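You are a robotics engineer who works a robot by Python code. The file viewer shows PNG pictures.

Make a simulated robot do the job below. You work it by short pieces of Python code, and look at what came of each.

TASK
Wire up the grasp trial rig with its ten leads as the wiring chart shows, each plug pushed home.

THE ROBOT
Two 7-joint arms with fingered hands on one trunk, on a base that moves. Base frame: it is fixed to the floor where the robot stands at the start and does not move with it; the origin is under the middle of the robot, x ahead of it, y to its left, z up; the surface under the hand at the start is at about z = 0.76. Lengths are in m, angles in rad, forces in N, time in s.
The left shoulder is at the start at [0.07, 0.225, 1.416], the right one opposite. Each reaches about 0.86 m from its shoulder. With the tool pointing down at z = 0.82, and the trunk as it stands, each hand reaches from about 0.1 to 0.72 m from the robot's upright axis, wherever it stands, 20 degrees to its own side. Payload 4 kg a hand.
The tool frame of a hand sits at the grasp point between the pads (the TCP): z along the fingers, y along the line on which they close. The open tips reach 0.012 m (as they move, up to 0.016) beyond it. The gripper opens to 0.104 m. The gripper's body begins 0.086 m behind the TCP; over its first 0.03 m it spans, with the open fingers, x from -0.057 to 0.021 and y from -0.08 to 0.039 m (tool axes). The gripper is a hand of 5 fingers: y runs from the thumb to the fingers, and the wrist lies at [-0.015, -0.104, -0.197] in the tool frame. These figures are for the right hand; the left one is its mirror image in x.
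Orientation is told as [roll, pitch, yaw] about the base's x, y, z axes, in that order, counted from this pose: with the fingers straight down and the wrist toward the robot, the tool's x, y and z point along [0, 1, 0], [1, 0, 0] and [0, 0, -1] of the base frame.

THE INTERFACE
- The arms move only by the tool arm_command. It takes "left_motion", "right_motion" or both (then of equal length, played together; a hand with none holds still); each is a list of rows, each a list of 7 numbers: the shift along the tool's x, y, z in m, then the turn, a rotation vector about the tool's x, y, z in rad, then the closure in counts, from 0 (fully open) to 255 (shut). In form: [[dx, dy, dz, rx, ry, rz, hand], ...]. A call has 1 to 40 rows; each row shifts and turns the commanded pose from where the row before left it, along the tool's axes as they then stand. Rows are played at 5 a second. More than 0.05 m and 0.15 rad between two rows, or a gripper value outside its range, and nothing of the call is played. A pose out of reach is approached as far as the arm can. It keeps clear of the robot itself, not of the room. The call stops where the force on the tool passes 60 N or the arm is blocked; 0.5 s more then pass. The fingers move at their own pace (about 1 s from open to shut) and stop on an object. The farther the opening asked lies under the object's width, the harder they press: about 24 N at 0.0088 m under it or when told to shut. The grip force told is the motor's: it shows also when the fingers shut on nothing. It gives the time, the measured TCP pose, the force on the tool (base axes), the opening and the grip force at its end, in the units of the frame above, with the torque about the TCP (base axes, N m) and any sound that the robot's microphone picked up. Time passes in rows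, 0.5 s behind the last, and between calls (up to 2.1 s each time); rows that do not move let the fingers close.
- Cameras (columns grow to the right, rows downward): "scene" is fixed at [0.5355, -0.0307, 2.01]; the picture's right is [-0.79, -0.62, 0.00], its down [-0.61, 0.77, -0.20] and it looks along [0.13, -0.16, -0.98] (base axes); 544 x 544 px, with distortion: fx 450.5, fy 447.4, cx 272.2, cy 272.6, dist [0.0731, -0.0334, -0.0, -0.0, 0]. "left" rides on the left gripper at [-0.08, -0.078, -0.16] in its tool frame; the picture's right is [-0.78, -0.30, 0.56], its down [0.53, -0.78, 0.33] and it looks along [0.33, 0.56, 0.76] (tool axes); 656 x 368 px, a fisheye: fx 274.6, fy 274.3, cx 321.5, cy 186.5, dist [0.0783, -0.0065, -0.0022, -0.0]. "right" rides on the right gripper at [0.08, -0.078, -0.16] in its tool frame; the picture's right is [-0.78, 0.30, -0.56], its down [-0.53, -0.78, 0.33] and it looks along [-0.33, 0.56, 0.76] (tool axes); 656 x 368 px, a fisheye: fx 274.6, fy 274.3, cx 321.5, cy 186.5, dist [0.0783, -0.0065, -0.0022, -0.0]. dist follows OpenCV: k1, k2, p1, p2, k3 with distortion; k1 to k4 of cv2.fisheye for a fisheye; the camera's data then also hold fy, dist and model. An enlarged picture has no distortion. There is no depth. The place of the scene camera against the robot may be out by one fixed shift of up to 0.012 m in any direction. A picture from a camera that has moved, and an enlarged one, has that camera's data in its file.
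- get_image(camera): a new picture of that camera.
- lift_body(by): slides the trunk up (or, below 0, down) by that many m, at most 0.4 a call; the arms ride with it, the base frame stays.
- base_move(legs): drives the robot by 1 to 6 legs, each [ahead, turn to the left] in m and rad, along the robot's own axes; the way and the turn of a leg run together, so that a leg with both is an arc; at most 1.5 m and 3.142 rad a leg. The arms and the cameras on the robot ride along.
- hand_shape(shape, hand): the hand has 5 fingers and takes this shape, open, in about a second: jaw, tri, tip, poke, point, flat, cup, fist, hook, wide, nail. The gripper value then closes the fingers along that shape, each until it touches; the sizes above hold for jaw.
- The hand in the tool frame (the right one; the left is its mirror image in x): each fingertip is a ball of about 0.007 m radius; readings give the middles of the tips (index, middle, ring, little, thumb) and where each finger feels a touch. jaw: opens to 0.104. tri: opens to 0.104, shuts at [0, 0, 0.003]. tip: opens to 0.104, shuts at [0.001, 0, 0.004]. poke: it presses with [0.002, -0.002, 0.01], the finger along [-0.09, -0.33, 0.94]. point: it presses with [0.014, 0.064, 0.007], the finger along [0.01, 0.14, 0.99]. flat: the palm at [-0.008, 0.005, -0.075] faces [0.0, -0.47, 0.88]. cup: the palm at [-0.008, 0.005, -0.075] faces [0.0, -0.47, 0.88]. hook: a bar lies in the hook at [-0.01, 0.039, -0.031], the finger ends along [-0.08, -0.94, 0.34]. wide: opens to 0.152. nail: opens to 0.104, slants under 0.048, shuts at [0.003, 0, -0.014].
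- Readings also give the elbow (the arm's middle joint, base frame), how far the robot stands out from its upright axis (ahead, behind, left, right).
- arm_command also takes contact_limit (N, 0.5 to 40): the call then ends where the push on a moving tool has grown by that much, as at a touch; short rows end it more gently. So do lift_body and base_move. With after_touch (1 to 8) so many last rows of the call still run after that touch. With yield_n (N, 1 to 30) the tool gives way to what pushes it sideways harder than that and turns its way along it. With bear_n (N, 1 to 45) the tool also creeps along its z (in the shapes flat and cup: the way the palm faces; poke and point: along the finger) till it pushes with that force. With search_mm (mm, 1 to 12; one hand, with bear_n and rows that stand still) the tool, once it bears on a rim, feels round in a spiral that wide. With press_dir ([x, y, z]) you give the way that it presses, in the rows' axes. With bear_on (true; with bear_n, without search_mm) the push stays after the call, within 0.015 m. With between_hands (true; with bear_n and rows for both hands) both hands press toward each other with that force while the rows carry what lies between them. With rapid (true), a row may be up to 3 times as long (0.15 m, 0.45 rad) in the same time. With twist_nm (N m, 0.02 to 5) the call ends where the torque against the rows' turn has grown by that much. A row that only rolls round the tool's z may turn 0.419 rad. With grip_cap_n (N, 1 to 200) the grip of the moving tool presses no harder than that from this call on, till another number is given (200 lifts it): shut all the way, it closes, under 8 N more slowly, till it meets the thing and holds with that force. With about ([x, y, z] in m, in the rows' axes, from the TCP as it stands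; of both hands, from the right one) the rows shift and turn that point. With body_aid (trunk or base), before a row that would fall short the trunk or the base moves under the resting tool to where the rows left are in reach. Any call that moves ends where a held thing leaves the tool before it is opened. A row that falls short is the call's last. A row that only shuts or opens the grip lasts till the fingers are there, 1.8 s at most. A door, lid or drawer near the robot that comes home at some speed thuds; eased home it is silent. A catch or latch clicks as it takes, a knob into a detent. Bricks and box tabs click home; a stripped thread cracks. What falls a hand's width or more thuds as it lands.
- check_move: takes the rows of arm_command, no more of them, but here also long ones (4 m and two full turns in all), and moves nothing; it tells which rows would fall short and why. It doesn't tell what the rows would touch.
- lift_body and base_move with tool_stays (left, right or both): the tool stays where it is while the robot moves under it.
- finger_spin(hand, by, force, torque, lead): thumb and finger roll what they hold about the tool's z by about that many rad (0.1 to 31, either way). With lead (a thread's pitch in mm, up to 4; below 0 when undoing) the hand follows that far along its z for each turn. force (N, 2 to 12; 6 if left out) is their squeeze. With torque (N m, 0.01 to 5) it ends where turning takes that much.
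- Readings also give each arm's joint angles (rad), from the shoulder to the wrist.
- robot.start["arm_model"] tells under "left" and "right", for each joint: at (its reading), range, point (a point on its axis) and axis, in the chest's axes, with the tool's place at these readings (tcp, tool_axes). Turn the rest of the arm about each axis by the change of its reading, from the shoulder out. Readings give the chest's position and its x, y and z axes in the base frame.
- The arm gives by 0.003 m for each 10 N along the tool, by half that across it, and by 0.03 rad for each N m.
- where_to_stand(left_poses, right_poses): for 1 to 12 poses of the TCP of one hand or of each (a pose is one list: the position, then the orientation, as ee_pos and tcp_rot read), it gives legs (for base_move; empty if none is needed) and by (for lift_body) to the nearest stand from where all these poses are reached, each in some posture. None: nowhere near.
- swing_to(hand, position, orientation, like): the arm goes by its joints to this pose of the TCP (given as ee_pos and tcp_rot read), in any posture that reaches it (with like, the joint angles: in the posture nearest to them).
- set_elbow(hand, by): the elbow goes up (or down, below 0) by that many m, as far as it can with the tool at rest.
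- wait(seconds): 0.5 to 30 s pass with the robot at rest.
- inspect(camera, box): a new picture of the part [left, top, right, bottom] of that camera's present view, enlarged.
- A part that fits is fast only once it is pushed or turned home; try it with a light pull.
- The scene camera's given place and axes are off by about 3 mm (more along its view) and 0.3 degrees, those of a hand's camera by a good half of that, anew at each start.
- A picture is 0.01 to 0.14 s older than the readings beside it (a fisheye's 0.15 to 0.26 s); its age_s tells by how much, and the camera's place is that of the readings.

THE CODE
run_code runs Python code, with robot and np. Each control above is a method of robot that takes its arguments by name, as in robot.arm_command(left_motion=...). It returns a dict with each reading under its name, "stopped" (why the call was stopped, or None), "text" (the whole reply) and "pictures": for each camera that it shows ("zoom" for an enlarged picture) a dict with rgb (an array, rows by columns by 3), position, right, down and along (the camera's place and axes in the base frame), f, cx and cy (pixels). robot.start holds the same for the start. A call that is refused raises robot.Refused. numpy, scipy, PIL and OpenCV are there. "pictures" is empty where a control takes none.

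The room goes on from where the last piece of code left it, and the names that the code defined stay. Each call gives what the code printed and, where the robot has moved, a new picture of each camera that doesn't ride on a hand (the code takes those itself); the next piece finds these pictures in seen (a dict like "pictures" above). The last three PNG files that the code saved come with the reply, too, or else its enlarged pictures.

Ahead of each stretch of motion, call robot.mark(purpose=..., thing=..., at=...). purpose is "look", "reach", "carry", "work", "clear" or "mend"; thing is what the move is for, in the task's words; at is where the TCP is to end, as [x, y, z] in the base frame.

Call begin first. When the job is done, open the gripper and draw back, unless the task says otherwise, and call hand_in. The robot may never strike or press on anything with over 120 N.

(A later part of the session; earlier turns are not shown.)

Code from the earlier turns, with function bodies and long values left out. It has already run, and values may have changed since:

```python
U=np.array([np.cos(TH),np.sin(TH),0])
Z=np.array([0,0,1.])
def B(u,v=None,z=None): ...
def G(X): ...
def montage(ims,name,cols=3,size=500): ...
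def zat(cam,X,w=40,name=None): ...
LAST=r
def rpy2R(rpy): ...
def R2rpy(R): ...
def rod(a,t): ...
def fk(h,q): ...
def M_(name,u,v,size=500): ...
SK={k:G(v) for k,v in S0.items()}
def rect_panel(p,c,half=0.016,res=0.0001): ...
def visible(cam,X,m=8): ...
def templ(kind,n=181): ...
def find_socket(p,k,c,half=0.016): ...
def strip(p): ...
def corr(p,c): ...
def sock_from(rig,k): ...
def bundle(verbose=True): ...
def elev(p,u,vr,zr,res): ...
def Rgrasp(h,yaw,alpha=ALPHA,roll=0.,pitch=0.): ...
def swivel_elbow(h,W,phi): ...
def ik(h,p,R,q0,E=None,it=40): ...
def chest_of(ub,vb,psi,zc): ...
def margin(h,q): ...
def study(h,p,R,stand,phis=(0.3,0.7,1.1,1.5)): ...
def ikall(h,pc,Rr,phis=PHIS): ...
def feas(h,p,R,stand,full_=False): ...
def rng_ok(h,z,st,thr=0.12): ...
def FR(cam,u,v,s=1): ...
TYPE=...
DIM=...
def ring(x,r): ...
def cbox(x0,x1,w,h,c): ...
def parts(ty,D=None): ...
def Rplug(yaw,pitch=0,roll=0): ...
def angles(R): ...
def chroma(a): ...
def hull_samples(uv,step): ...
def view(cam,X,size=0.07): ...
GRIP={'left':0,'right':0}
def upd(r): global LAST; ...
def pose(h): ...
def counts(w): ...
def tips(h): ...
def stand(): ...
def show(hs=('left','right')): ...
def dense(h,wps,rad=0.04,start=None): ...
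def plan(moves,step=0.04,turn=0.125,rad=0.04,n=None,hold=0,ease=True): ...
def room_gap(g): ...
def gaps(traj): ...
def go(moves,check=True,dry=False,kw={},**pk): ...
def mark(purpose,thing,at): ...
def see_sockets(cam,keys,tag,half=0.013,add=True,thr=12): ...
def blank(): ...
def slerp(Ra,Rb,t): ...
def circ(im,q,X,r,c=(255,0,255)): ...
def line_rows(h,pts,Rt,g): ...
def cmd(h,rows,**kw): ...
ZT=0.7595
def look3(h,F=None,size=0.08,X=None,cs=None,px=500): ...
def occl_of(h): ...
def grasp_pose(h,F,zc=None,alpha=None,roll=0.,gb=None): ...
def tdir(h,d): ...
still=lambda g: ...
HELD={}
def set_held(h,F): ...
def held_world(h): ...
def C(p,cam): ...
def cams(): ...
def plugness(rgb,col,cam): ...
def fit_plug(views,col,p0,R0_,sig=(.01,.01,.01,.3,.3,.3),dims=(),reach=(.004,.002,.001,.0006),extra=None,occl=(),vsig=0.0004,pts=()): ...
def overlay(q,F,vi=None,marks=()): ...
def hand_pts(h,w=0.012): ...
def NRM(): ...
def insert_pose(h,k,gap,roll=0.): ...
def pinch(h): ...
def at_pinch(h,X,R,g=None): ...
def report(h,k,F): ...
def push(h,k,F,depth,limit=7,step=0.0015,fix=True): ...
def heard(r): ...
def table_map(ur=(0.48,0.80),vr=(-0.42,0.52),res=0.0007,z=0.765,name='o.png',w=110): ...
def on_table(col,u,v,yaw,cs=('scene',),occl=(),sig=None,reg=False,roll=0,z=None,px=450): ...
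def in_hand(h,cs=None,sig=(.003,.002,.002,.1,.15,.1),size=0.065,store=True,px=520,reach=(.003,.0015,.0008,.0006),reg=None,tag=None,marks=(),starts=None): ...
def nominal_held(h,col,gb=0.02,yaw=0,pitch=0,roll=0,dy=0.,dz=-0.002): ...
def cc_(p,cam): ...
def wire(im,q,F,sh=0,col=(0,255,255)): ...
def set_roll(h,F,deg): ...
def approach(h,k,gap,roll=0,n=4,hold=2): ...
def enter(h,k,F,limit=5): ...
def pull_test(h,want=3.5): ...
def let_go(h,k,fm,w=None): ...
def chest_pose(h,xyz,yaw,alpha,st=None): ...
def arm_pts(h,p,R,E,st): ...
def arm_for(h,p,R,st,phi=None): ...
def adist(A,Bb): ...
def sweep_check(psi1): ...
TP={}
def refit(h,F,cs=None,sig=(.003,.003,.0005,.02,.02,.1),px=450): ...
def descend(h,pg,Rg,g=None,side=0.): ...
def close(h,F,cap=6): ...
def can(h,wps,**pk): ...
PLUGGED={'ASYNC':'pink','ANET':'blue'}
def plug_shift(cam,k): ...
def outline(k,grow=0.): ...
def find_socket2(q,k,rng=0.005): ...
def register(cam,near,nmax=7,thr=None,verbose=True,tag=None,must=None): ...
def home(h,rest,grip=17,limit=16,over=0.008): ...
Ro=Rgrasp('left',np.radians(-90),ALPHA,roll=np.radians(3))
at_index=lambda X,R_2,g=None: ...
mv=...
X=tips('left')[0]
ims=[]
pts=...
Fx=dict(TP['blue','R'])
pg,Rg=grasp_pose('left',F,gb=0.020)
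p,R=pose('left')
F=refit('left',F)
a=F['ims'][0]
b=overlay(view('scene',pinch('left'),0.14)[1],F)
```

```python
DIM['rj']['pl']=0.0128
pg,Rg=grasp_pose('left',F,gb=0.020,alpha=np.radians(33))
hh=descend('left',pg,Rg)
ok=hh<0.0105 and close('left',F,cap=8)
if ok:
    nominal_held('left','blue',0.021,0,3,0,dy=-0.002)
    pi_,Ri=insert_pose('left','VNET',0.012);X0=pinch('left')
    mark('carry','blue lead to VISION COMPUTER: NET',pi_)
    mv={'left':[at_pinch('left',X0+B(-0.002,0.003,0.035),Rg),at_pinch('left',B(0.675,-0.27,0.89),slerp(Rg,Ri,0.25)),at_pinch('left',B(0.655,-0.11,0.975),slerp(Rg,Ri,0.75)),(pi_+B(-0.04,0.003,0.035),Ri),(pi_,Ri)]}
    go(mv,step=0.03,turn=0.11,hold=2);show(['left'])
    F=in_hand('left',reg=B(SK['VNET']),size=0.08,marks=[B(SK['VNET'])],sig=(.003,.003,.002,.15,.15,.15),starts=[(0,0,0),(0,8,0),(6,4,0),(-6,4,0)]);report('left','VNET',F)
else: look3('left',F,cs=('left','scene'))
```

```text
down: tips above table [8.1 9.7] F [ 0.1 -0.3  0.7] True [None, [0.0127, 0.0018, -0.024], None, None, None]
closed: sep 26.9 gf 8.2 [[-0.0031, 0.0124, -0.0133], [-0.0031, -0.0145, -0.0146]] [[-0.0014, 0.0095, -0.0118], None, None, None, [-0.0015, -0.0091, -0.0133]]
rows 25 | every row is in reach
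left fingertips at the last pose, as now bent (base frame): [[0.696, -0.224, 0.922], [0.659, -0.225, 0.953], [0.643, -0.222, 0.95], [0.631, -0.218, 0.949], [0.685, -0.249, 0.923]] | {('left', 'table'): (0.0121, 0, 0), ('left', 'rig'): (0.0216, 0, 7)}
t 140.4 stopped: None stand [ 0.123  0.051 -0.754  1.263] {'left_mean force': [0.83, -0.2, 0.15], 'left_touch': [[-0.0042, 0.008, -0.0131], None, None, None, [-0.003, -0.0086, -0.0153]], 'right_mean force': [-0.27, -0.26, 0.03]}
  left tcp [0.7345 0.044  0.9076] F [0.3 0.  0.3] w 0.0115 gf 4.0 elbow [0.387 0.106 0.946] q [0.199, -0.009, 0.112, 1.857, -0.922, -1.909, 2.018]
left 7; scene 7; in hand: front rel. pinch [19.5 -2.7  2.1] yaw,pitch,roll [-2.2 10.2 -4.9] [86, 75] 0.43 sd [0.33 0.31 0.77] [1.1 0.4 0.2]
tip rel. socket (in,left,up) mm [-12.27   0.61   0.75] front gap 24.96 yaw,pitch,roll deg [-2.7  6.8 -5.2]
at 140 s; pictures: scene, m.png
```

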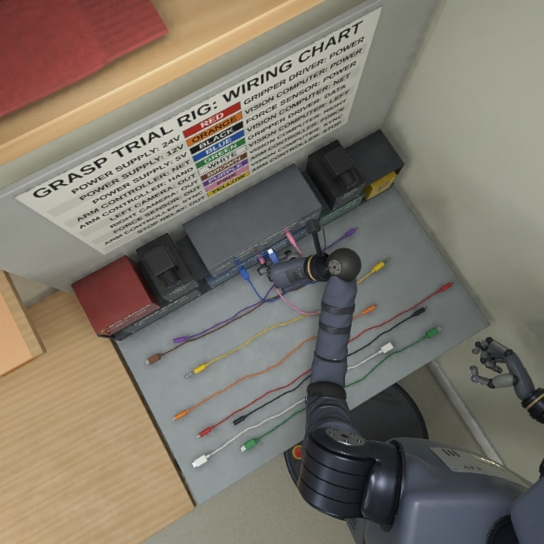

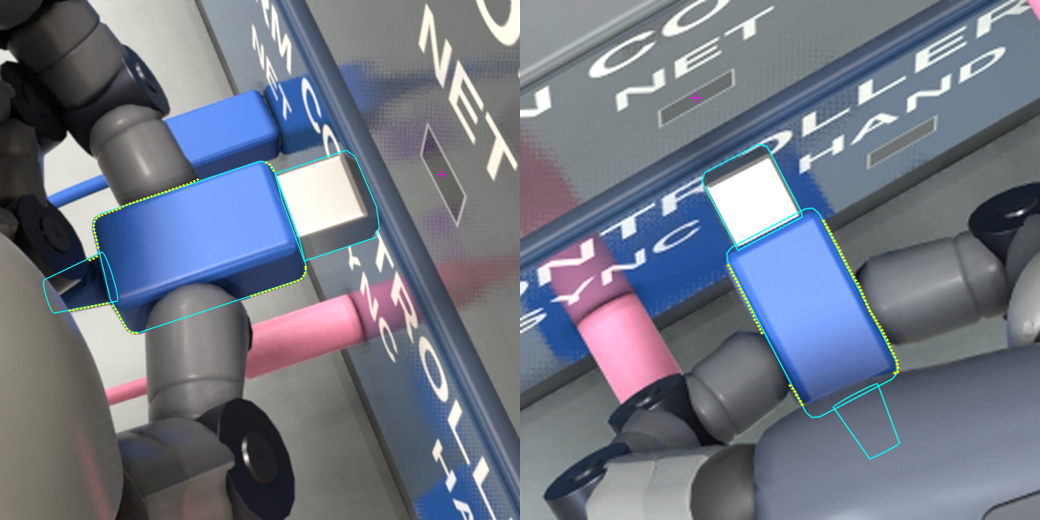

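```python
set_roll('left',F,np.degrees(angles(F['R'])[2])+0.8)
approach('left','VNET',0.003);show(['left'])
F=in_hand('left',reg=B(SK['VNET']),size=0.07,marks=[B(SK['VNET'])],sig=(.003,.003,.003,.1,.1,.1));report('left','VNET',F)
```

```text
gaps at home {('left', 'rig'): (0.0122, 0, 1)}
t 141.6 stopped: None stand [ 0.123  0.051 -0.754  1.263] {'left_mean force': [-0.24, -0.47, -0.52], 'left_touch': [[-0.0044, 0.008, -0.0132], None, None, None, [-0.0028, -0.0086, -0.0154]], 'right_mean force': [0.26, -0.07, 0.06]}
  left tcp [0.7399 0.0426 0.9118] F [-0.1  0.2  0.4] w 0.0115 gf 3.6 elbow [0.419 0.087 0.954] q [0.311, 0.003, 0.12, 1.728, -0.967, -2.018, 1.939]
left 1; scene 7; in hand: front rel. pinch [20.6 -3.5  2.9] yaw,pitch,roll [-2.3 11.7 -8.5] [76, 39] 0.48 sd [0.31 0.33 0.76] [2.  0.7 0.4]
tip rel. socket (in,left,up) mm [-3.65 -1.43  2.18] front gap 16.44 yaw,pitch,roll deg [-0.1  1.5 -4.5]
at 142 s; pictures: scene, m.png
```

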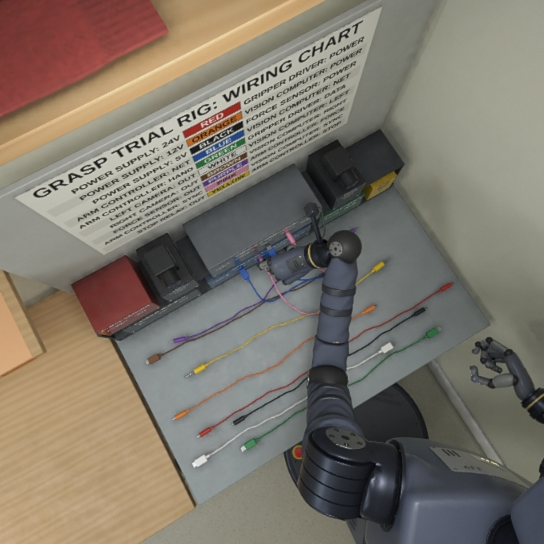

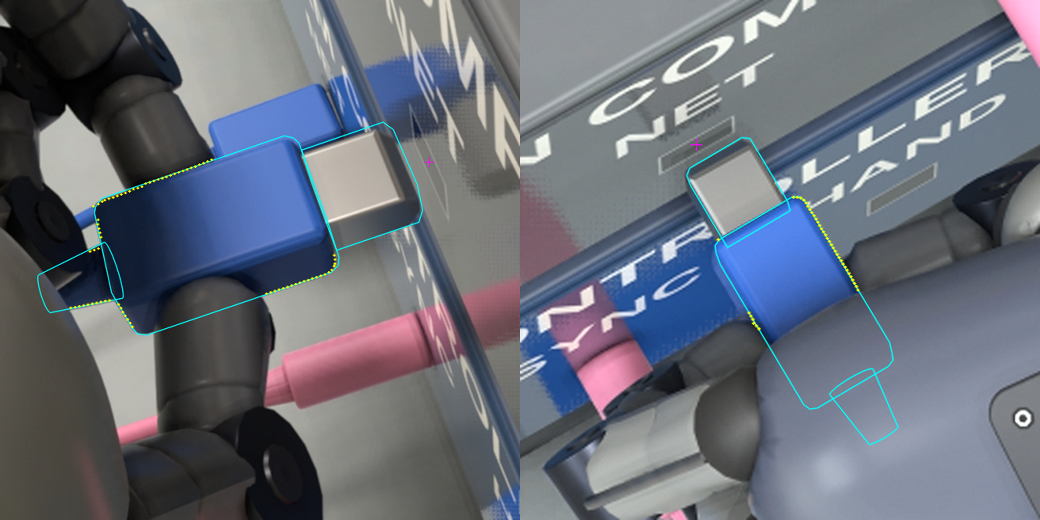

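```python
def push(h,k,F,depth,limit=7,step=0.0015,fix=True):
    n=NRM();p,R=pose(h);tip=F['p']+F['R'][:,0]*F['D']['pl'];e=B(SK[k])-tip;e=(e-(e@n)*n)*(1 if fix else 0)
    ds=np.linspace(0,depth,int(np.ceil(depth/step))+1)[1:]
    if np.linalg.norm(e)>0.0012: ds=np.r_[0.0003,ds]
    r=cmd(h,line_rows(h,[p+e+n*d for d in ds],R,GRIP[h]),contact_limit=limit)
    print('moved',round((pose(h)[0]-p)@n*1000,1),'mm;',heard(r));return r
F['p']=F['p']+Z*0.0002
rest=enter('left','VNET',F,limit=3.5)
if rest<0.009: r=home('left',rest)
show(['left']);look3('left',None,0.06,B(SK['VNET'])-NRM()*0.012,cs=('left','scene'),px=450)
```

```text
moved 7.3 mm; []
front gap now about 9.1 F [-0.6 -0.4  0.1] True
t 143.8 stopped: stopped in row 8 (left hand): the force on the tool changed by as much as was asked; the commanded pose now lies on the row's line, as far along as the tool got stand [ 0.122  0.051 -0.754  1.263] {'left_touch': [[-0.0024, 0.0081, -0.0117], None, None, None, [-0.0022, -0.0093, -0.0133]]}
  left tcp [0.7472 0.0429 0.9099] F [-0.6 -0.4  0.1] w 0.0114 gf 5.9 elbow [0.421 0.083 0.956] q [0.321, 0.012, 0.134, 1.707, -0.956, -1.998, 1.941]
at 144 s; pictures: scene, m.png
```

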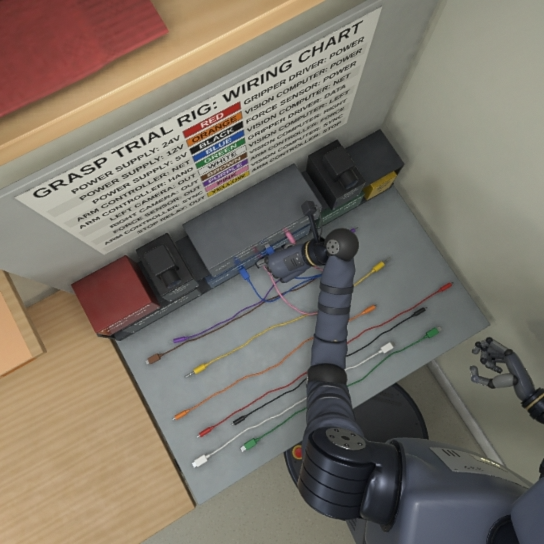

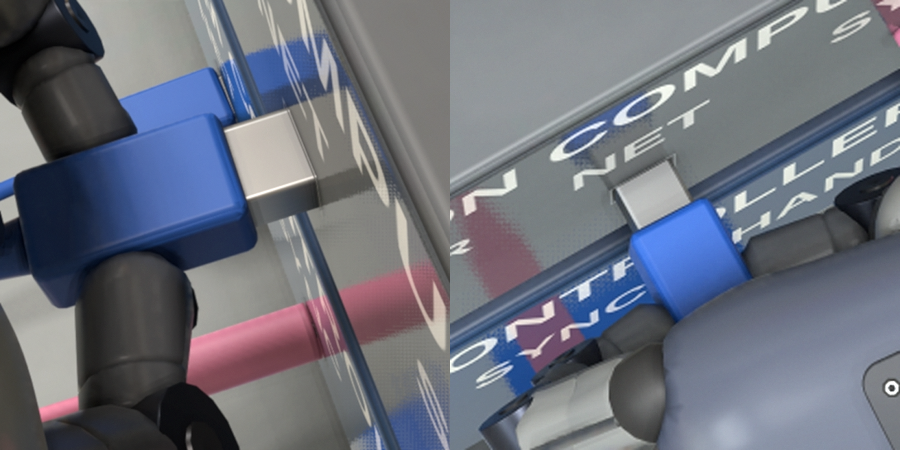

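```python
r=home('left',0.0095,grip=15,limit=16)
show(['left']);look3('left',None,0.06,B(SK['VNET'])-NRM()*0.012,cs=('left','scene'),px=450)
```

```text
grip 6.3 home: moved 14.0 of 9.5 F [-12.6   0.   -2. ] [] stopped False
t 147.7 stopped: None stand [ 0.121  0.05  -0.754  1.26 ] {'left_touch': [[-0.0027, 0.0083, -0.0113], None, None, None, [-0.0011, -0.0085, -0.0108]]}
  left tcp [0.7614 0.0428 0.9093] F [-12.6   0.   -2. ] w 0.0109 gf 15.1 elbow [0.431 0.085 0.958] q [0.354, 0.024, 0.152, 1.656, -0.944, -1.981, 1.946]
at 148 s; pictures: scene, m.png
```

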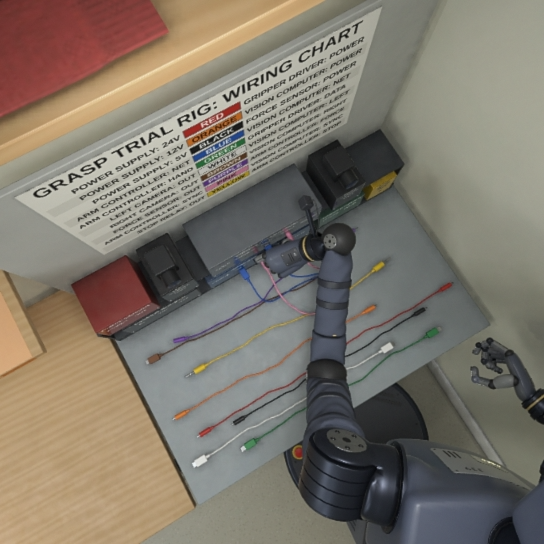

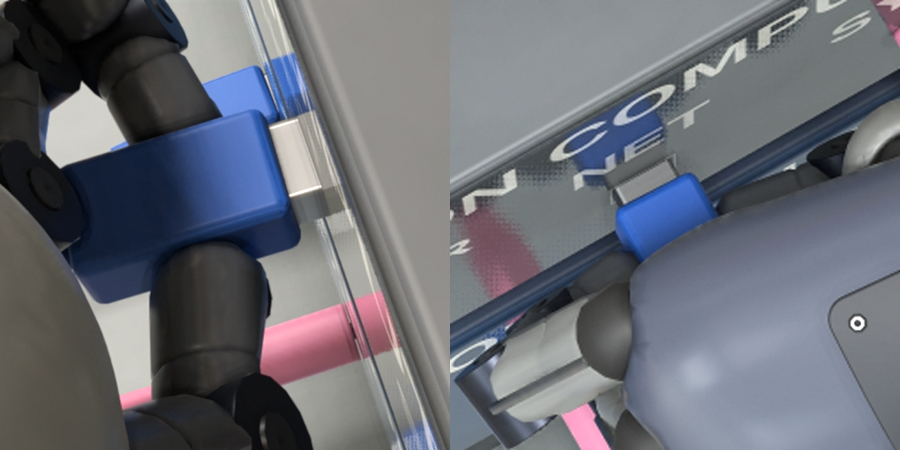

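```python
n=NRM();p,R=pose('left')
r=cmd('left',line_rows('left',[p+n*d for d in(0,0,0.0013,0.0026,0.0039,0.0052,0.0065,0.0078)],R,255),contact_limit=9,grip_cap_n=22)
print((pose('left')[0]-p)@n,heard(r));show(['left']);look3('left',None,0.06,B(SK['VNET'])-NRM()*0.012,cs=('left','scene'),px=450)
```

```text
0.00668494399839915 ['heard: snap']
t 149.8 stopped: None stand [ 0.119  0.049 -0.754  1.262] {'left_touch': [[-0.0039, 0.0075, -0.0095], None, None, None, [-0.0009, -0.0088, -0.0126]]}
  left tcp [0.7681 0.0428 0.9086] F [-16.9  -1.5  -3.1] w 0.0109 gf 21.9 elbow [0.437 0.08  0.959] q [0.372, 0.03, 0.157, 1.628, -0.941, -1.97, 1.95]
at 150 s; pictures: scene, m.png
```

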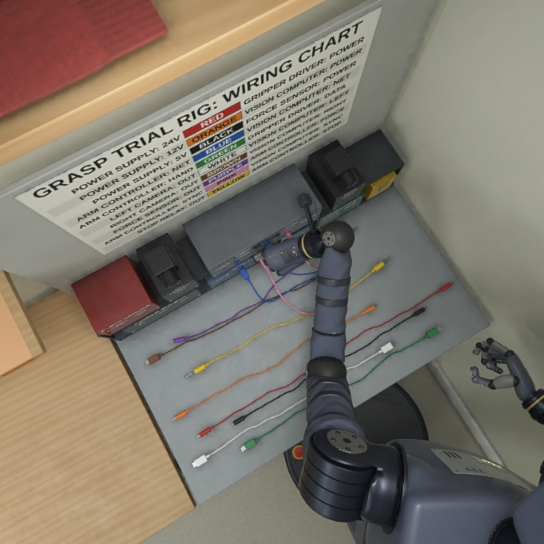

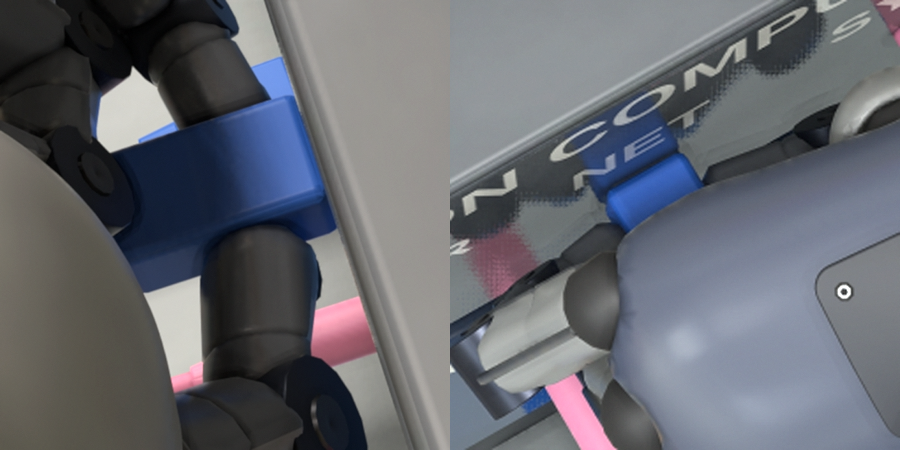

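```python
fm=pull_test('left',4.5);PLUGGED['VNET']='blue'
let_go('left','VNET',fm)
p,R=pose('left');Rg=Rgrasp('left',np.radians(-90))
mark('clear','blue plug in VISION COMPUTER: NET',at_pinch('left',B(0.63,-0.2,0.95),Rg)[0])
mv={'left':[(p+B(-0.016,-0.001,0.028),R),(p+B(-0.07,-0.07,0.06),slerp(R,Rg,0.3)),at_pinch('left',B(0.62,-0.27,0.95),slerp(R,Rg,0.7))]}
go(mv,hold=1);show(['left']);cams();table_map((0.48,0.80),(-0.42,0.52),0.0007)
q=view('left',B(0.68,-0.02,0.83),0.32)[1];montage([overlay(q,None)],'m.png',1,650)
```

```text
pull 3.5 N; hand back 4.8 mm []
rows 14 | every row is in reach
left fingertips at the last pose, as now bent (base frame): [[0.489, -0.486, 0.947], [0.468, -0.451, 0.98], [0.464, -0.433, 0.977], [0.462, -0.421, 0.975], [0.455, -0.486, 0.949]] | {('left', 'rig'): (0.0122, 0, 1)}
t 155.1 stopped: None stand [ 0.122  0.05  -0.754  1.262] {}
  left tcp [ 0.6229 -0.275   0.9355] F [-1.2 -0.7 -0.5] w 0.0243 gf 0.1 elbow [0.423 0.054 0.965] q [0.401, -0.016, -0.559, 1.73, -0.553, -1.71, 1.801]
at 155 s; pictures: scene, o.png, m.png
```

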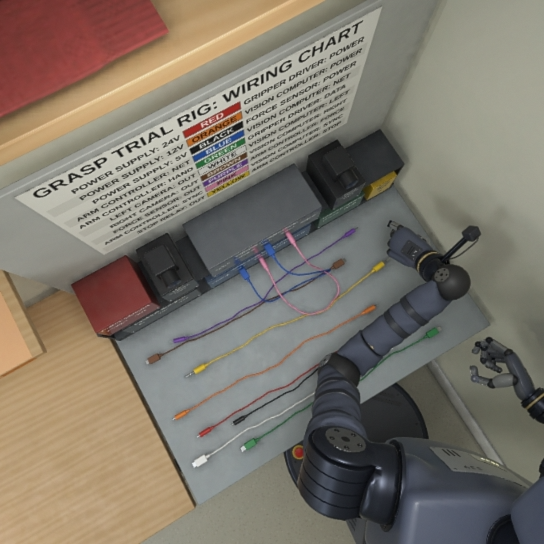

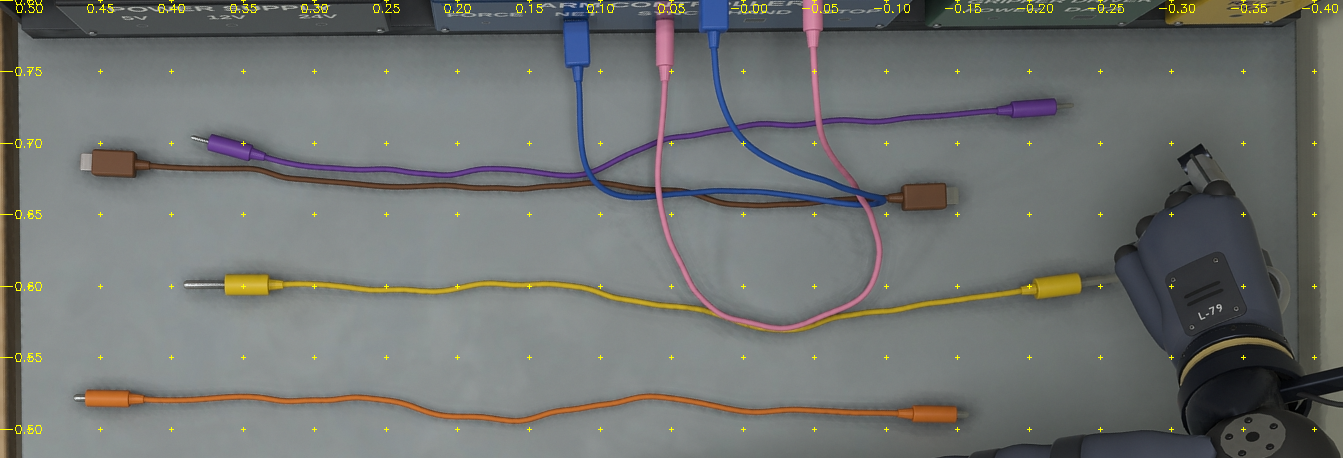

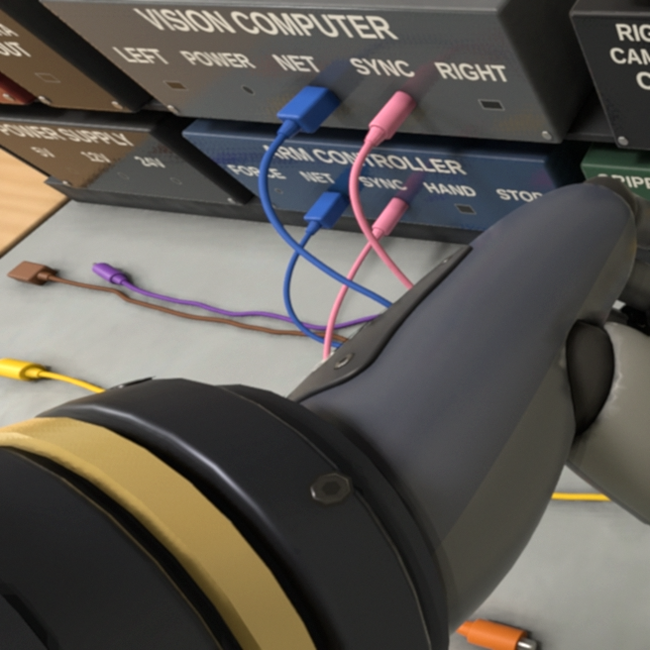

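```python
F=on_table('brown',0.6632,-0.142,-90.5)
pg,Rg=grasp_pose('left',F,gb=0.019)
mark('reach','brown lead, right plug',pg)
mv={'left':[(pg+B(0,-0.07,0.06),Rg,counts(0.027)),(pg+B(0,-0.025,0.02),Rg),(pg+B(0,0,0.016),Rg)]}
go(mv,step=0.025,hold=2,rad=0.02);show(['left'])
F=refit('left',F)
a=F['ims'][0];b=overlay(view('scene',pinch('left')+B(0,0.04,0),0.22)[1],F);montage([a,b],'m.png',2,500)
```

```text
brown [ 0.6633 -0.1414  0.7647] yaw,pitch,roll [-87.4  -0.    0.3] [146] 0.39
rows 14 | every row is in reach
left fingertips at the last pose, as now bent (base frame): [[0.587, -0.37, 0.779], [0.574, -0.336, 0.804], [0.576, -0.319, 0.802], [0.579, -0.306, 0.803], [0.548, -0.355, 0.781]] | {('left', 'table'): (0.017, 11, 0)}
t 158.0 stopped: None stand [ 0.122  0.05  -0.754  1.262] {'left_mean force': [-0.14, -0.15, 1.09], 'right_mean force': [-0.14, 0.22, 0.03]}
  left tcp [ 0.6629 -0.1259  0.7675] F [ 0.2 -0.8  0.1] w 0.026 gf 0.1 elbow [0.455 0.273 0.977] q [0.009, 0.552, -0.504, 1.752, -0.166, -0.939, 1.751]
brown [ 0.6625 -0.1393  0.7647] yaw,pitch,roll [-88.6  -0.1  -0.4] [89] 0.58
at 158 s; pictures: scene, m.png
```

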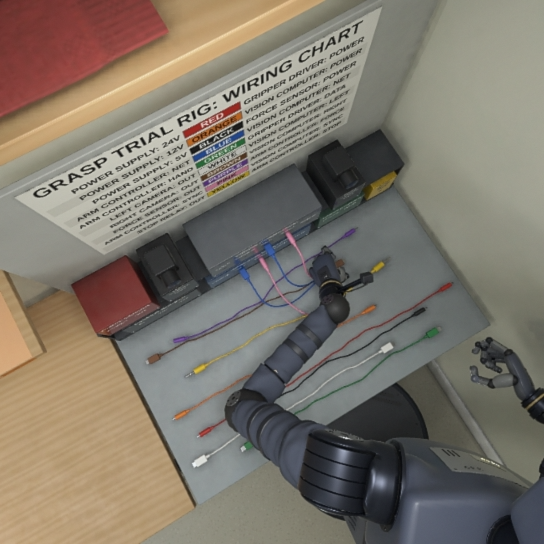

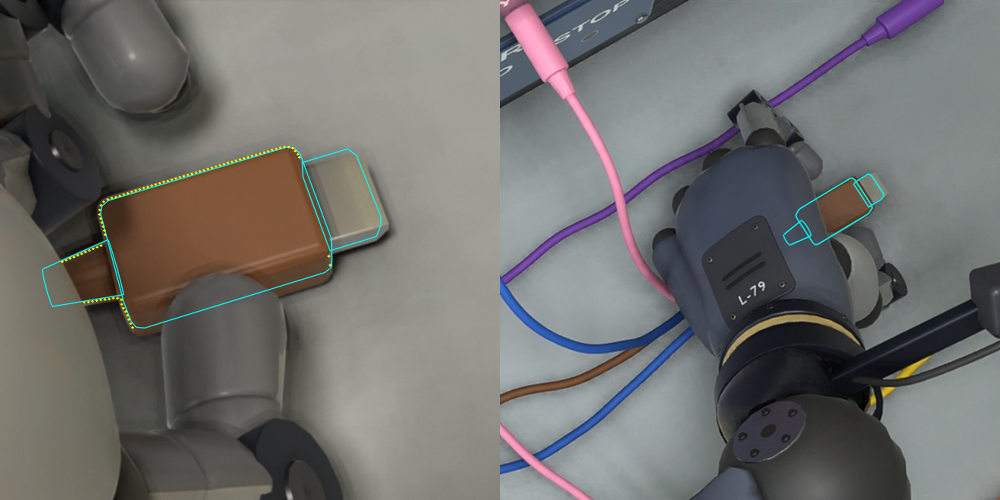

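```python
c=F['p']-F['R'][:,0]*0.013;vs=[view('left',c,0.06),view('scene',c,0.06)]
DIM['hdmi'].update(w=.0178,h=.0105)
Fd=fit_plug(vs,'brown',F['p'],F['R'],sig=(.003,.003,.0002,.002,.002,.1),dims=('L','w','h'),vsig=0.002,occl=occl_of('left'))
print({k:round(v*1000,2) for k,v in Fd['D'].items()},Fd['nu']*1000,Fd['rms'],Fd['n'])
im=overlay(vs[0][1],None);wire(im,vs[0][1],Fd,Fd['nu'][0][:2]*Fd['ppm'][0])
montage([overlay(vs[0][1],Fd,0),im,np.repeat((plugness(vs[0][1]['rgb'],'brown','left')*300).clip(0,255).astype(np.uint8)[...,None],3,2)],'m.png',3,560)
```

```text
{'L': np.float64(29.71), 'w': np.float64(17.74), 'h': np.float64(12.38), 'rl': 10.0, 'r1': 4.0, 'r2': 2.7, 'pl': 8.0, 'pw': 12.2, 'ph': 4.8} [[-0.5298  0.1648  0.0058]
 [ 0.6758 -1.4009 -0.4245]] 0.3574615158956829 [112, 67]
at 158 s; pictures: m.png
```

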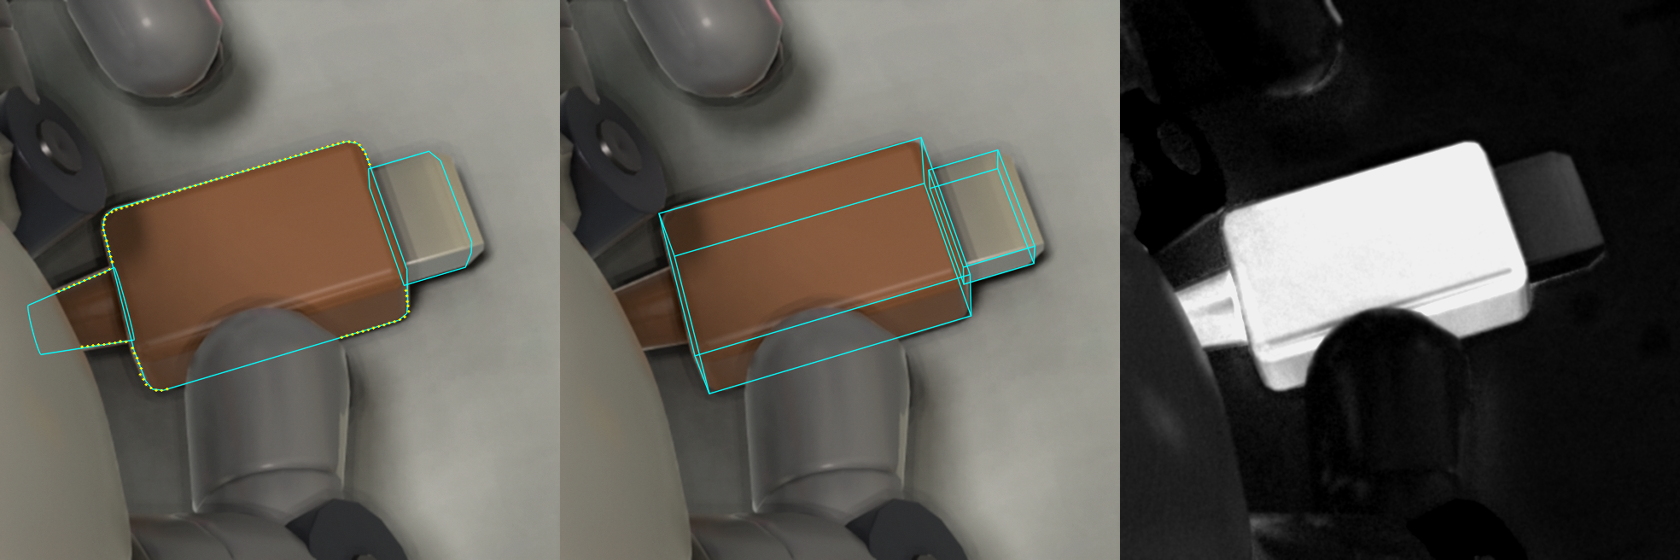

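```python
DIM['hdmi'].update(w=.018,h=.0113,L=.0298,pl=.0093,pw=.0122)
F=refit('left',F)
pg,Rg=grasp_pose('left',F,gb=0.020,alpha=np.radians(31))
hh=descend('left',pg,Rg)
ok=hh<0.0102 and close('left',F,cap=10)
if ok:
    nominal_held('left','brown',0.020,-1,8,-4,dy=-0.003,dz=-0.001)
    pi_,Ri=insert_pose('left','VRIGHT',0.012);X0=pinch('left')
    mark('carry','brown lead to VISION COMPUTER: RIGHT',pi_)
    mv={'left':[at_pinch('left',X0+B(0,-0.03,0.035),Rg),at_pinch('left',B(0.675,-0.17,0.88),slerp(Rg,Ri,0.4)),(pi_+B(-0.025,-0.025,0.008),slerp(Rg,Ri,0.95)),(pi_,Ri)]}
    go(mv,step=0.025,turn=0.11,hold=2);show(['left'])
    F=in_hand('left',reg=B(SK['VRIGHT']),size=0.08,marks=[B(SK['VRIGHT'])],sig=(.003,.003,.002,.15,.15,.15),starts=[(0,0,0),(0,8,0),(0,-6,0),(6,4,0),(-6,4,0)]);report('left','VRIGHT',F)
else: look3('left',F,cs=('left','scene'))
```

```text
brown [ 0.6617 -0.139   0.7652] yaw,pitch,roll [-89.2   0.3  -0.8] [112] 0.42
down: tips above table [11.8 13.5] F [-0.3 -0.1  0.8] True None
at 159 s; pictures: scene, m.png
```

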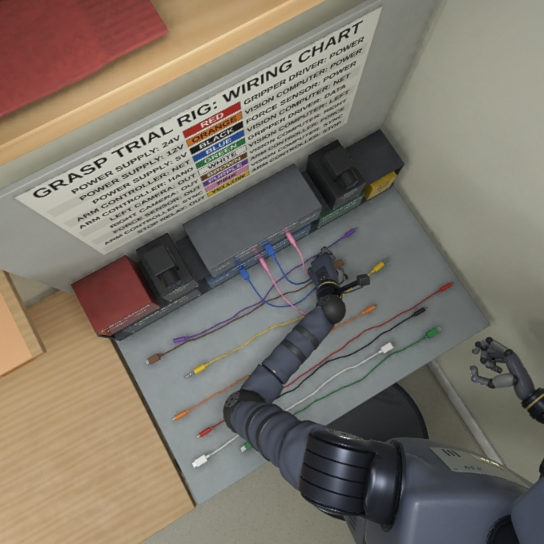

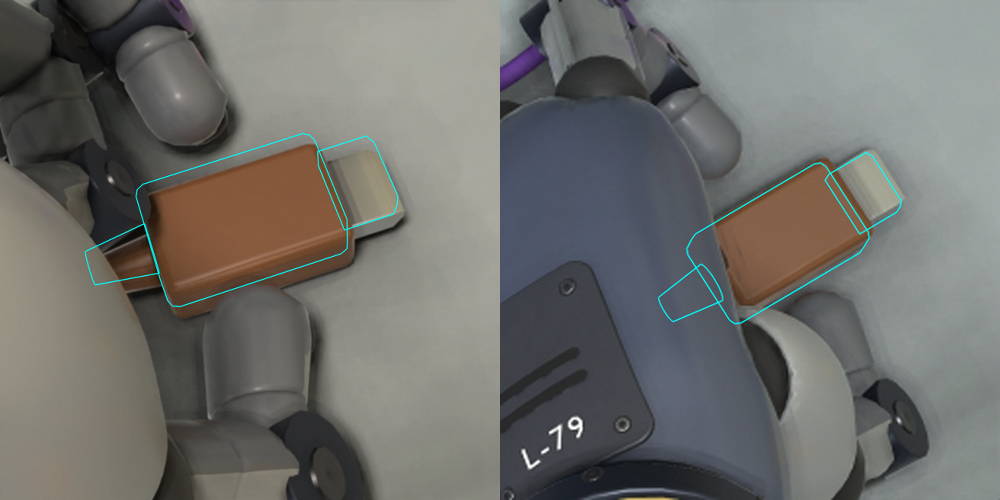

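```python
F=refit('left',F)
pg,Rg=grasp_pose('left',F,gb=0.0215,alpha=np.radians(28))
print(G(pg-pose('left')[0]))
r=cmd('left',line_rows('left',[pg+[0,0,z] for z in(0.005,0.004,0.0025,0.001,-0.0003,-0.0016,-0.003)],Rg,GRIP['left']),contact_limit=3)
T=tips('left')[[0,4]];print((T[:,2]-ZT)*1000,r.get('left_touch'),G(r['left_force']))
F=refit('left',F)
```

```text
brown [ 0.6596 -0.1395  0.765 ] yaw,pitch,roll [-89.   -0.5  -0.7] [109] 0.47
[-0.0028  0.0019 -0.0063]
[ 7.843  10.1131] [[0.0018, 0.0166, -0.0072], None, None, None, [0.0016, -0.0247, -0.0073]] [ 0.2607 -0.1098  1.1   ]
brown [ 0.6609 -0.1401  0.7651] yaw,pitch,roll [-89.1  -0.6  -1.1] [136] 0.47
at 161 s; pictures: scene, m.png
```

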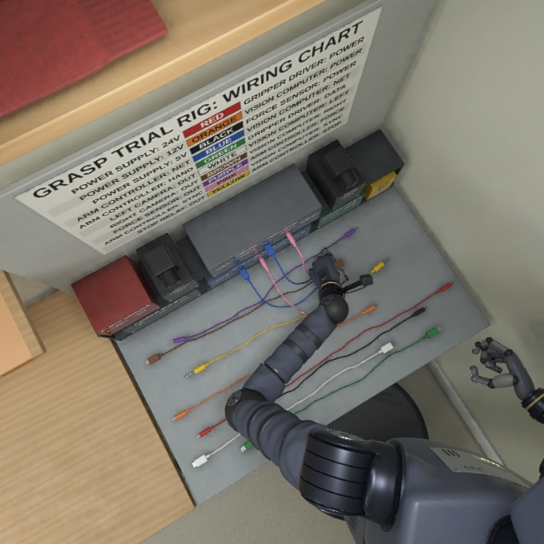

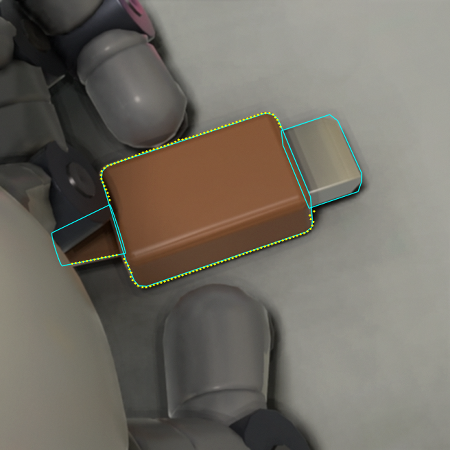

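```python
ok=close('left',F,cap=10)
if ok:
    nominal_held('left','brown',0.020,-1,9,-4,dy=-0.003,dz=-0.001)
    pi_,Ri=insert_pose('left','VRIGHT',0.012);X0=pinch('left')
    mark('carry','brown lead to VISION COMPUTER: RIGHT',pi_)
    mv={'left':[at_pinch('left',X0+B(0,-0.03,0.035),Rg),at_pinch('left',B(0.675,-0.17,0.88),slerp(Rg,Ri,0.4)),(pi_+B(-0.025,-0.025,0.008),slerp(Rg,Ri,0.95)),(pi_,Ri)]}
    go(mv,step=0.025,turn=0.11,hold=2);show(['left'])
    F=in_hand('left',reg=B(SK['VRIGHT']),size=0.08,marks=[B(SK['VRIGHT'])],sig=(.003,.003,.002,.15,.15,.15),starts=[(0,0,0),(0,8,0),(0,-6,0),(6,4,0),(-6,4,0)]);report('left','VRIGHT',F)
else: look3('left',F,cs=('left','scene'))
```

```text
closed: sep 29.3 gf 10.3 [[-0.0037, 0.0132, -0.0138], [-0.0027, -0.0161, -0.0149]] [[-0.0005, 0.0094, -0.0099], None, None, None, [-0.0011, -0.0113, -0.0116]]
rows 21 | every row is in reach
left fingertips at the last pose, as now bent (base frame): [[0.654, -0.338, 0.923], [0.623, -0.346, 0.951], [0.604, -0.344, 0.95], [0.592, -0.34, 0.951], [0.643, -0.365, 0.922]] | {('left', 'table'): (0.0085, 0, 0)}
t 166.9 stopped: None stand [ 0.123  0.05  -0.754  1.262] {'left_mean force': [0.77, 0.13, -0.27], 'left_touch': [[-0.0014, 0.0075, -0.0101], None, None, None, [-0.0017, -0.0105, -0.0116]], 'right_mean force': [0.01, -0.07, -0.48]}
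  left tcp [ 0.7373 -0.0799  0.9074] F [-0.4  0.   0.2] w 0.0117 gf 3.9 elbow [0.426 0.007 0.99 ] q [0.518, -0.148, 0.028, 1.384, -1.052, -2.004, 2.138]
left 3; scene 7; in hand: front rel. pinch [21.6 -1.  -0.2] yaw,pitch,roll [-0.6  8.  -4.7] [112, 57] 0.38 sd [0.3  0.31 0.62] [2.1 0.5 0.3]
tip rel. socket (in,left,up) mm [-10.79  -1.18  -5.43] front gap 20.09 yaw,pitch,roll deg [ 0.7 -1.  -0.4]
at 167 s; pictures: scene, m.png
```

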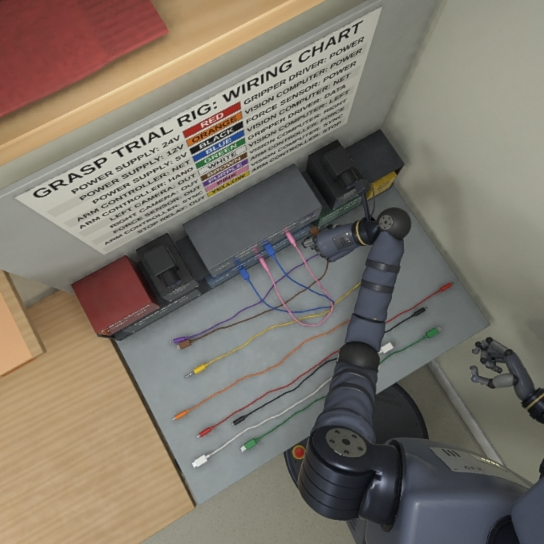

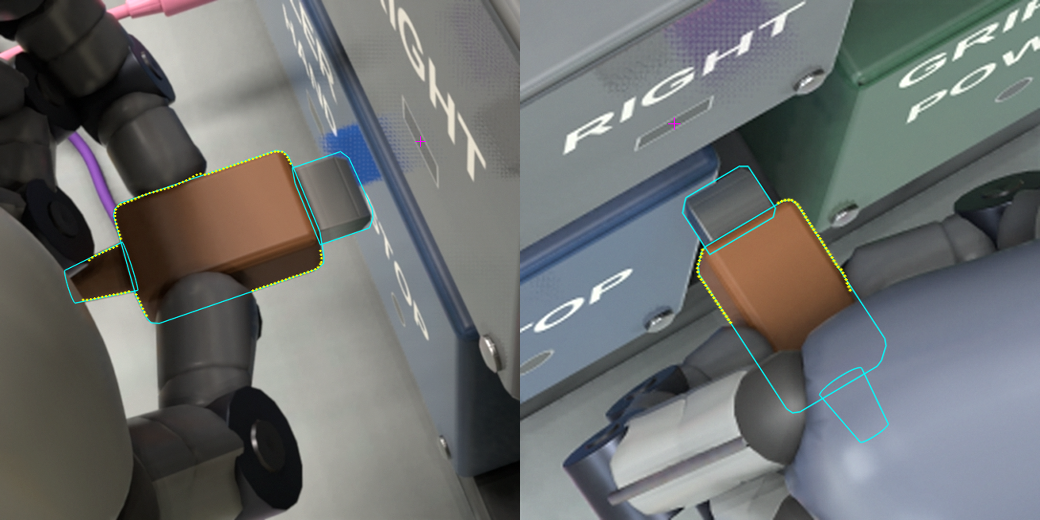

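```python
def approach(h,k,gap,roll=0,n=4,hold=2,cap=None):
    pi_,Ri=insert_pose(h,k,gap,roll);print('gaps at home',gaps({h:[insert_pose(h,k,-DIM[TYPE[HELD[h]['col']]]['pl'],roll)+(225,)]}))
    rows,_=plan({h:[(pi_,Ri)]},n=n,hold=hold);rows=rows[h];kw={}
    if cap: rows[0][6]=rows[1][6]=244.;kw=dict(grip_cap_n=cap)
    t=robot.check_move(**{h+'_motion':rows})['text'].split('\n')[0]
    if 'every row' not in t: raise RuntimeError(t)
    cmd(h,rows,**kw)
approach('left','VRIGHT',0.003,cap=9);show(['left'])
F=in_hand('left',reg=B(SK['VRIGHT']),size=0.07,marks=[B(SK['VRIGHT'])],sig=(.003,.003,.003,.05,.07,.05));report('left','VRIGHT',F)
```

```text
gaps at home {('left', 'rig'): (0.0141, 0, 2)}
t 168.2 stopped: None stand [ 0.123  0.05  -0.754  1.262] {'left_mean force': [-0.43, -0.33, -0.7], 'left_touch': [[-0.0011, 0.0078, -0.0112], None, None, None, [-0.001, -0.0106, -0.0113]], 'right_mean force': [0.24, 0.08, 0.0]}
  left tcp [ 0.7452 -0.0771  0.9122] F [-1.2  0.3 -0.4] w 0.0117 gf 4.2 elbow [0.428 0.011 0.987] q [0.522, -0.122, 0.007, 1.391, -1.031, -2.011, 2.133]
left 3; scene 7; in hand: front rel. pinch [20.6 -1.1  0.3] yaw,pitch,roll [-0.9  8.7 -5.7] [116, 58] 0.42 sd [0.3 0.3 0.6] [1.7 0.5 0.3]
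tip rel. socket (in,left,up) mm [-3.86  1.02  0.43] front gap 13.16 yaw,pitch,roll deg [-0.1  0.3 -1.2]
at 168 s; pictures: scene, m.png
```

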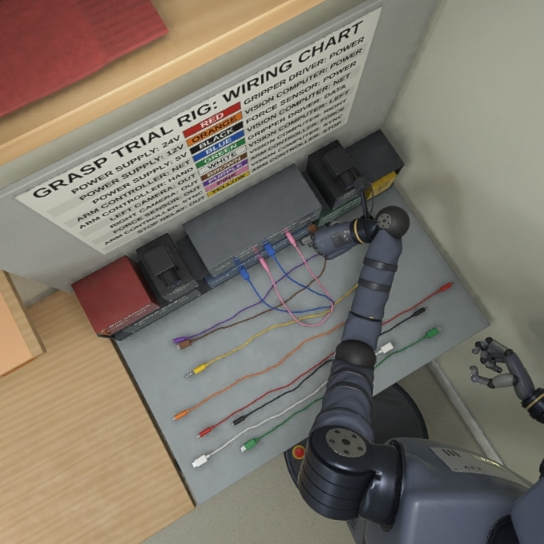

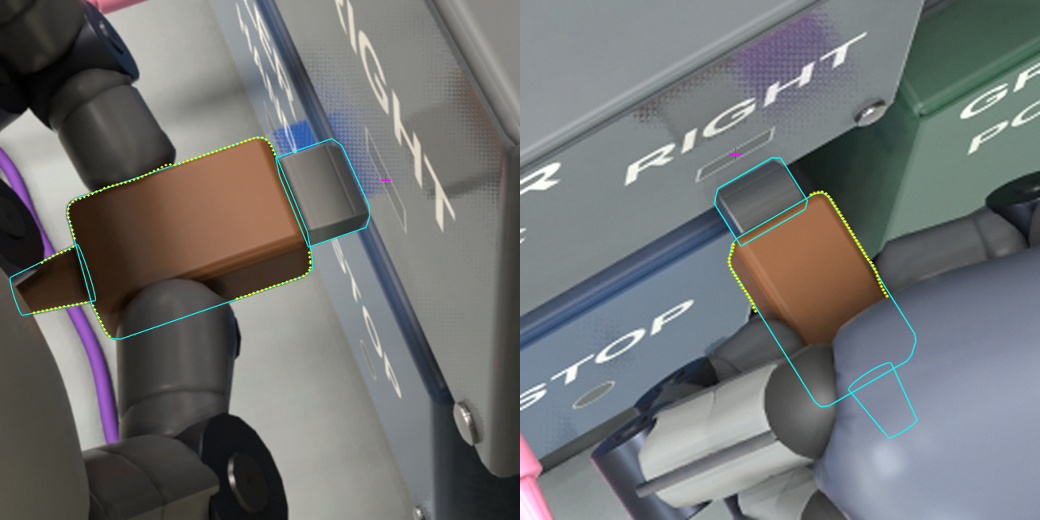

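```python
def load_up(h,grip=18,mm=4.0,rows=8):
    n=NRM();p,R=pose(h)
    r=cmd(h,line_rows(h,[p+n*d for d in np.linspace(0,mm*1e-3,rows+1)[1:]],R,255),grip_cap_n=grip)
    adv=(pose(h)[0]-p)@n;print('load: moved',round(adv*1000,1),'F',G(r[h+'_force']).round(1),'gf',r[h+'_grip_force'],heard(r));return adv
rest=enter('left','VRIGHT',F,limit=3.5);print(LAST['left_grip_force'])
if rest<0.008: rest-=load_up('left')
show(['left']);look3('left',None,0.06,B(SK['VRIGHT'])-NRM()*0.012,cs=('left','scene'),px=450)
```

```text
moved 6.6 mm; []
front gap now about 6.6 F [-1.  -0.7 -0.5] True
7.4
load: moved 0.7 F [-5.   0.6  0.1] gf 18.3 []
t 171.8 stopped: None stand [ 0.122  0.049 -0.755  1.262] {'left_touch': [[-0.0004, 0.0086, -0.0099], None, None, None, [0.0006, -0.0096, -0.0098]]}
  left tcp [ 0.7525 -0.0771  0.9137] F [-5.   0.6  0.1] w 0.0101 gf 18.3 elbow [0.443 0.012 0.992] q [0.545, -0.099, 0.0, 1.356, -1.0, -2.007, 2.149]
at 172 s; pictures: scene, m.png
```

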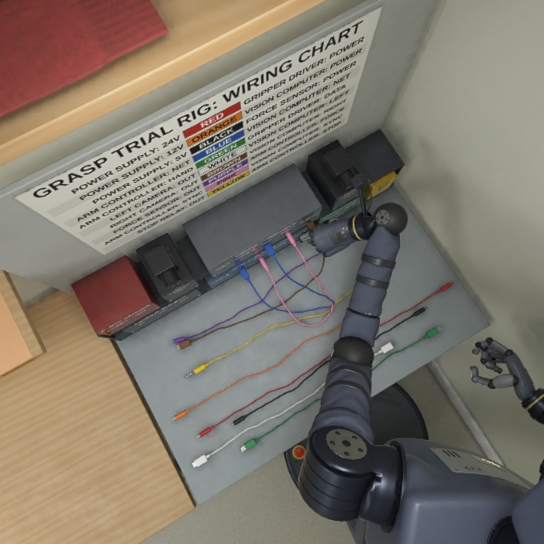

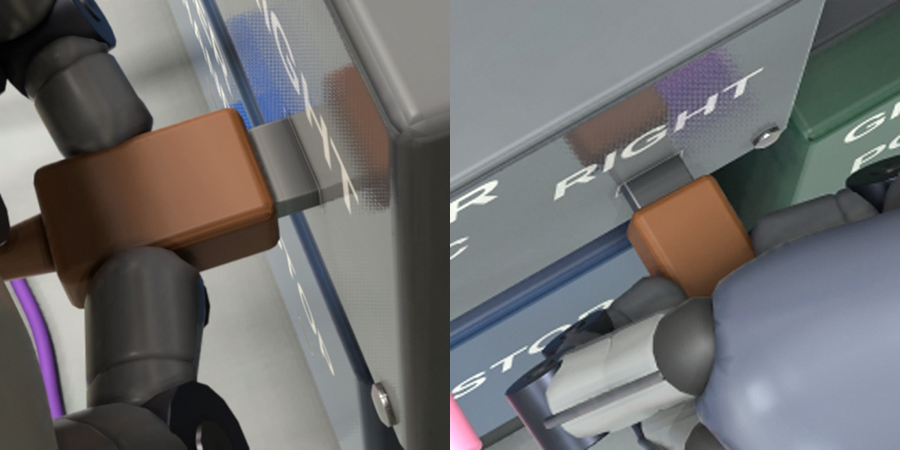

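```python
def home(h,rest,limit=13,over=0.007):
    n=NRM();p,R=pose(h);ds=np.arange(1,int(np.ceil((rest+over)/0.0015))+1)*0.0015
    r=cmd(h,line_rows(h,[p+n*d for d in ds],R,255),contact_limit=limit)
    print('home: moved',round((pose(h)[0]-p)@n*1000,1),'of',round(rest*1000,1),'F',G(r[h+'_force']).round(1),'gf',r[h+'_grip_force'],heard(r),'stopped',r['stopped'] is not None);return r
def snapped(r): return any('snap' in l or 'click' in l for l in heard(r))
r=home('left',rest)
if snapped(r): fm=pull_test('left',4.5)
look3('left',None,0.06,B(SK['VRIGHT'])-NRM()*0.012,cs=('left','scene'),px=400)
table_map((0.48,0.80),(-0.42,0.52),0.0007)
```

```text
home: moved 11.4 of 5.9 F [-12.4   0.4  -0.4] gf 17.5 ['heard: snap'] stopped False
pull 1.2 N; hand back 3.6 mm []
at 176 s; pictures: scene, m.png, o.png
```

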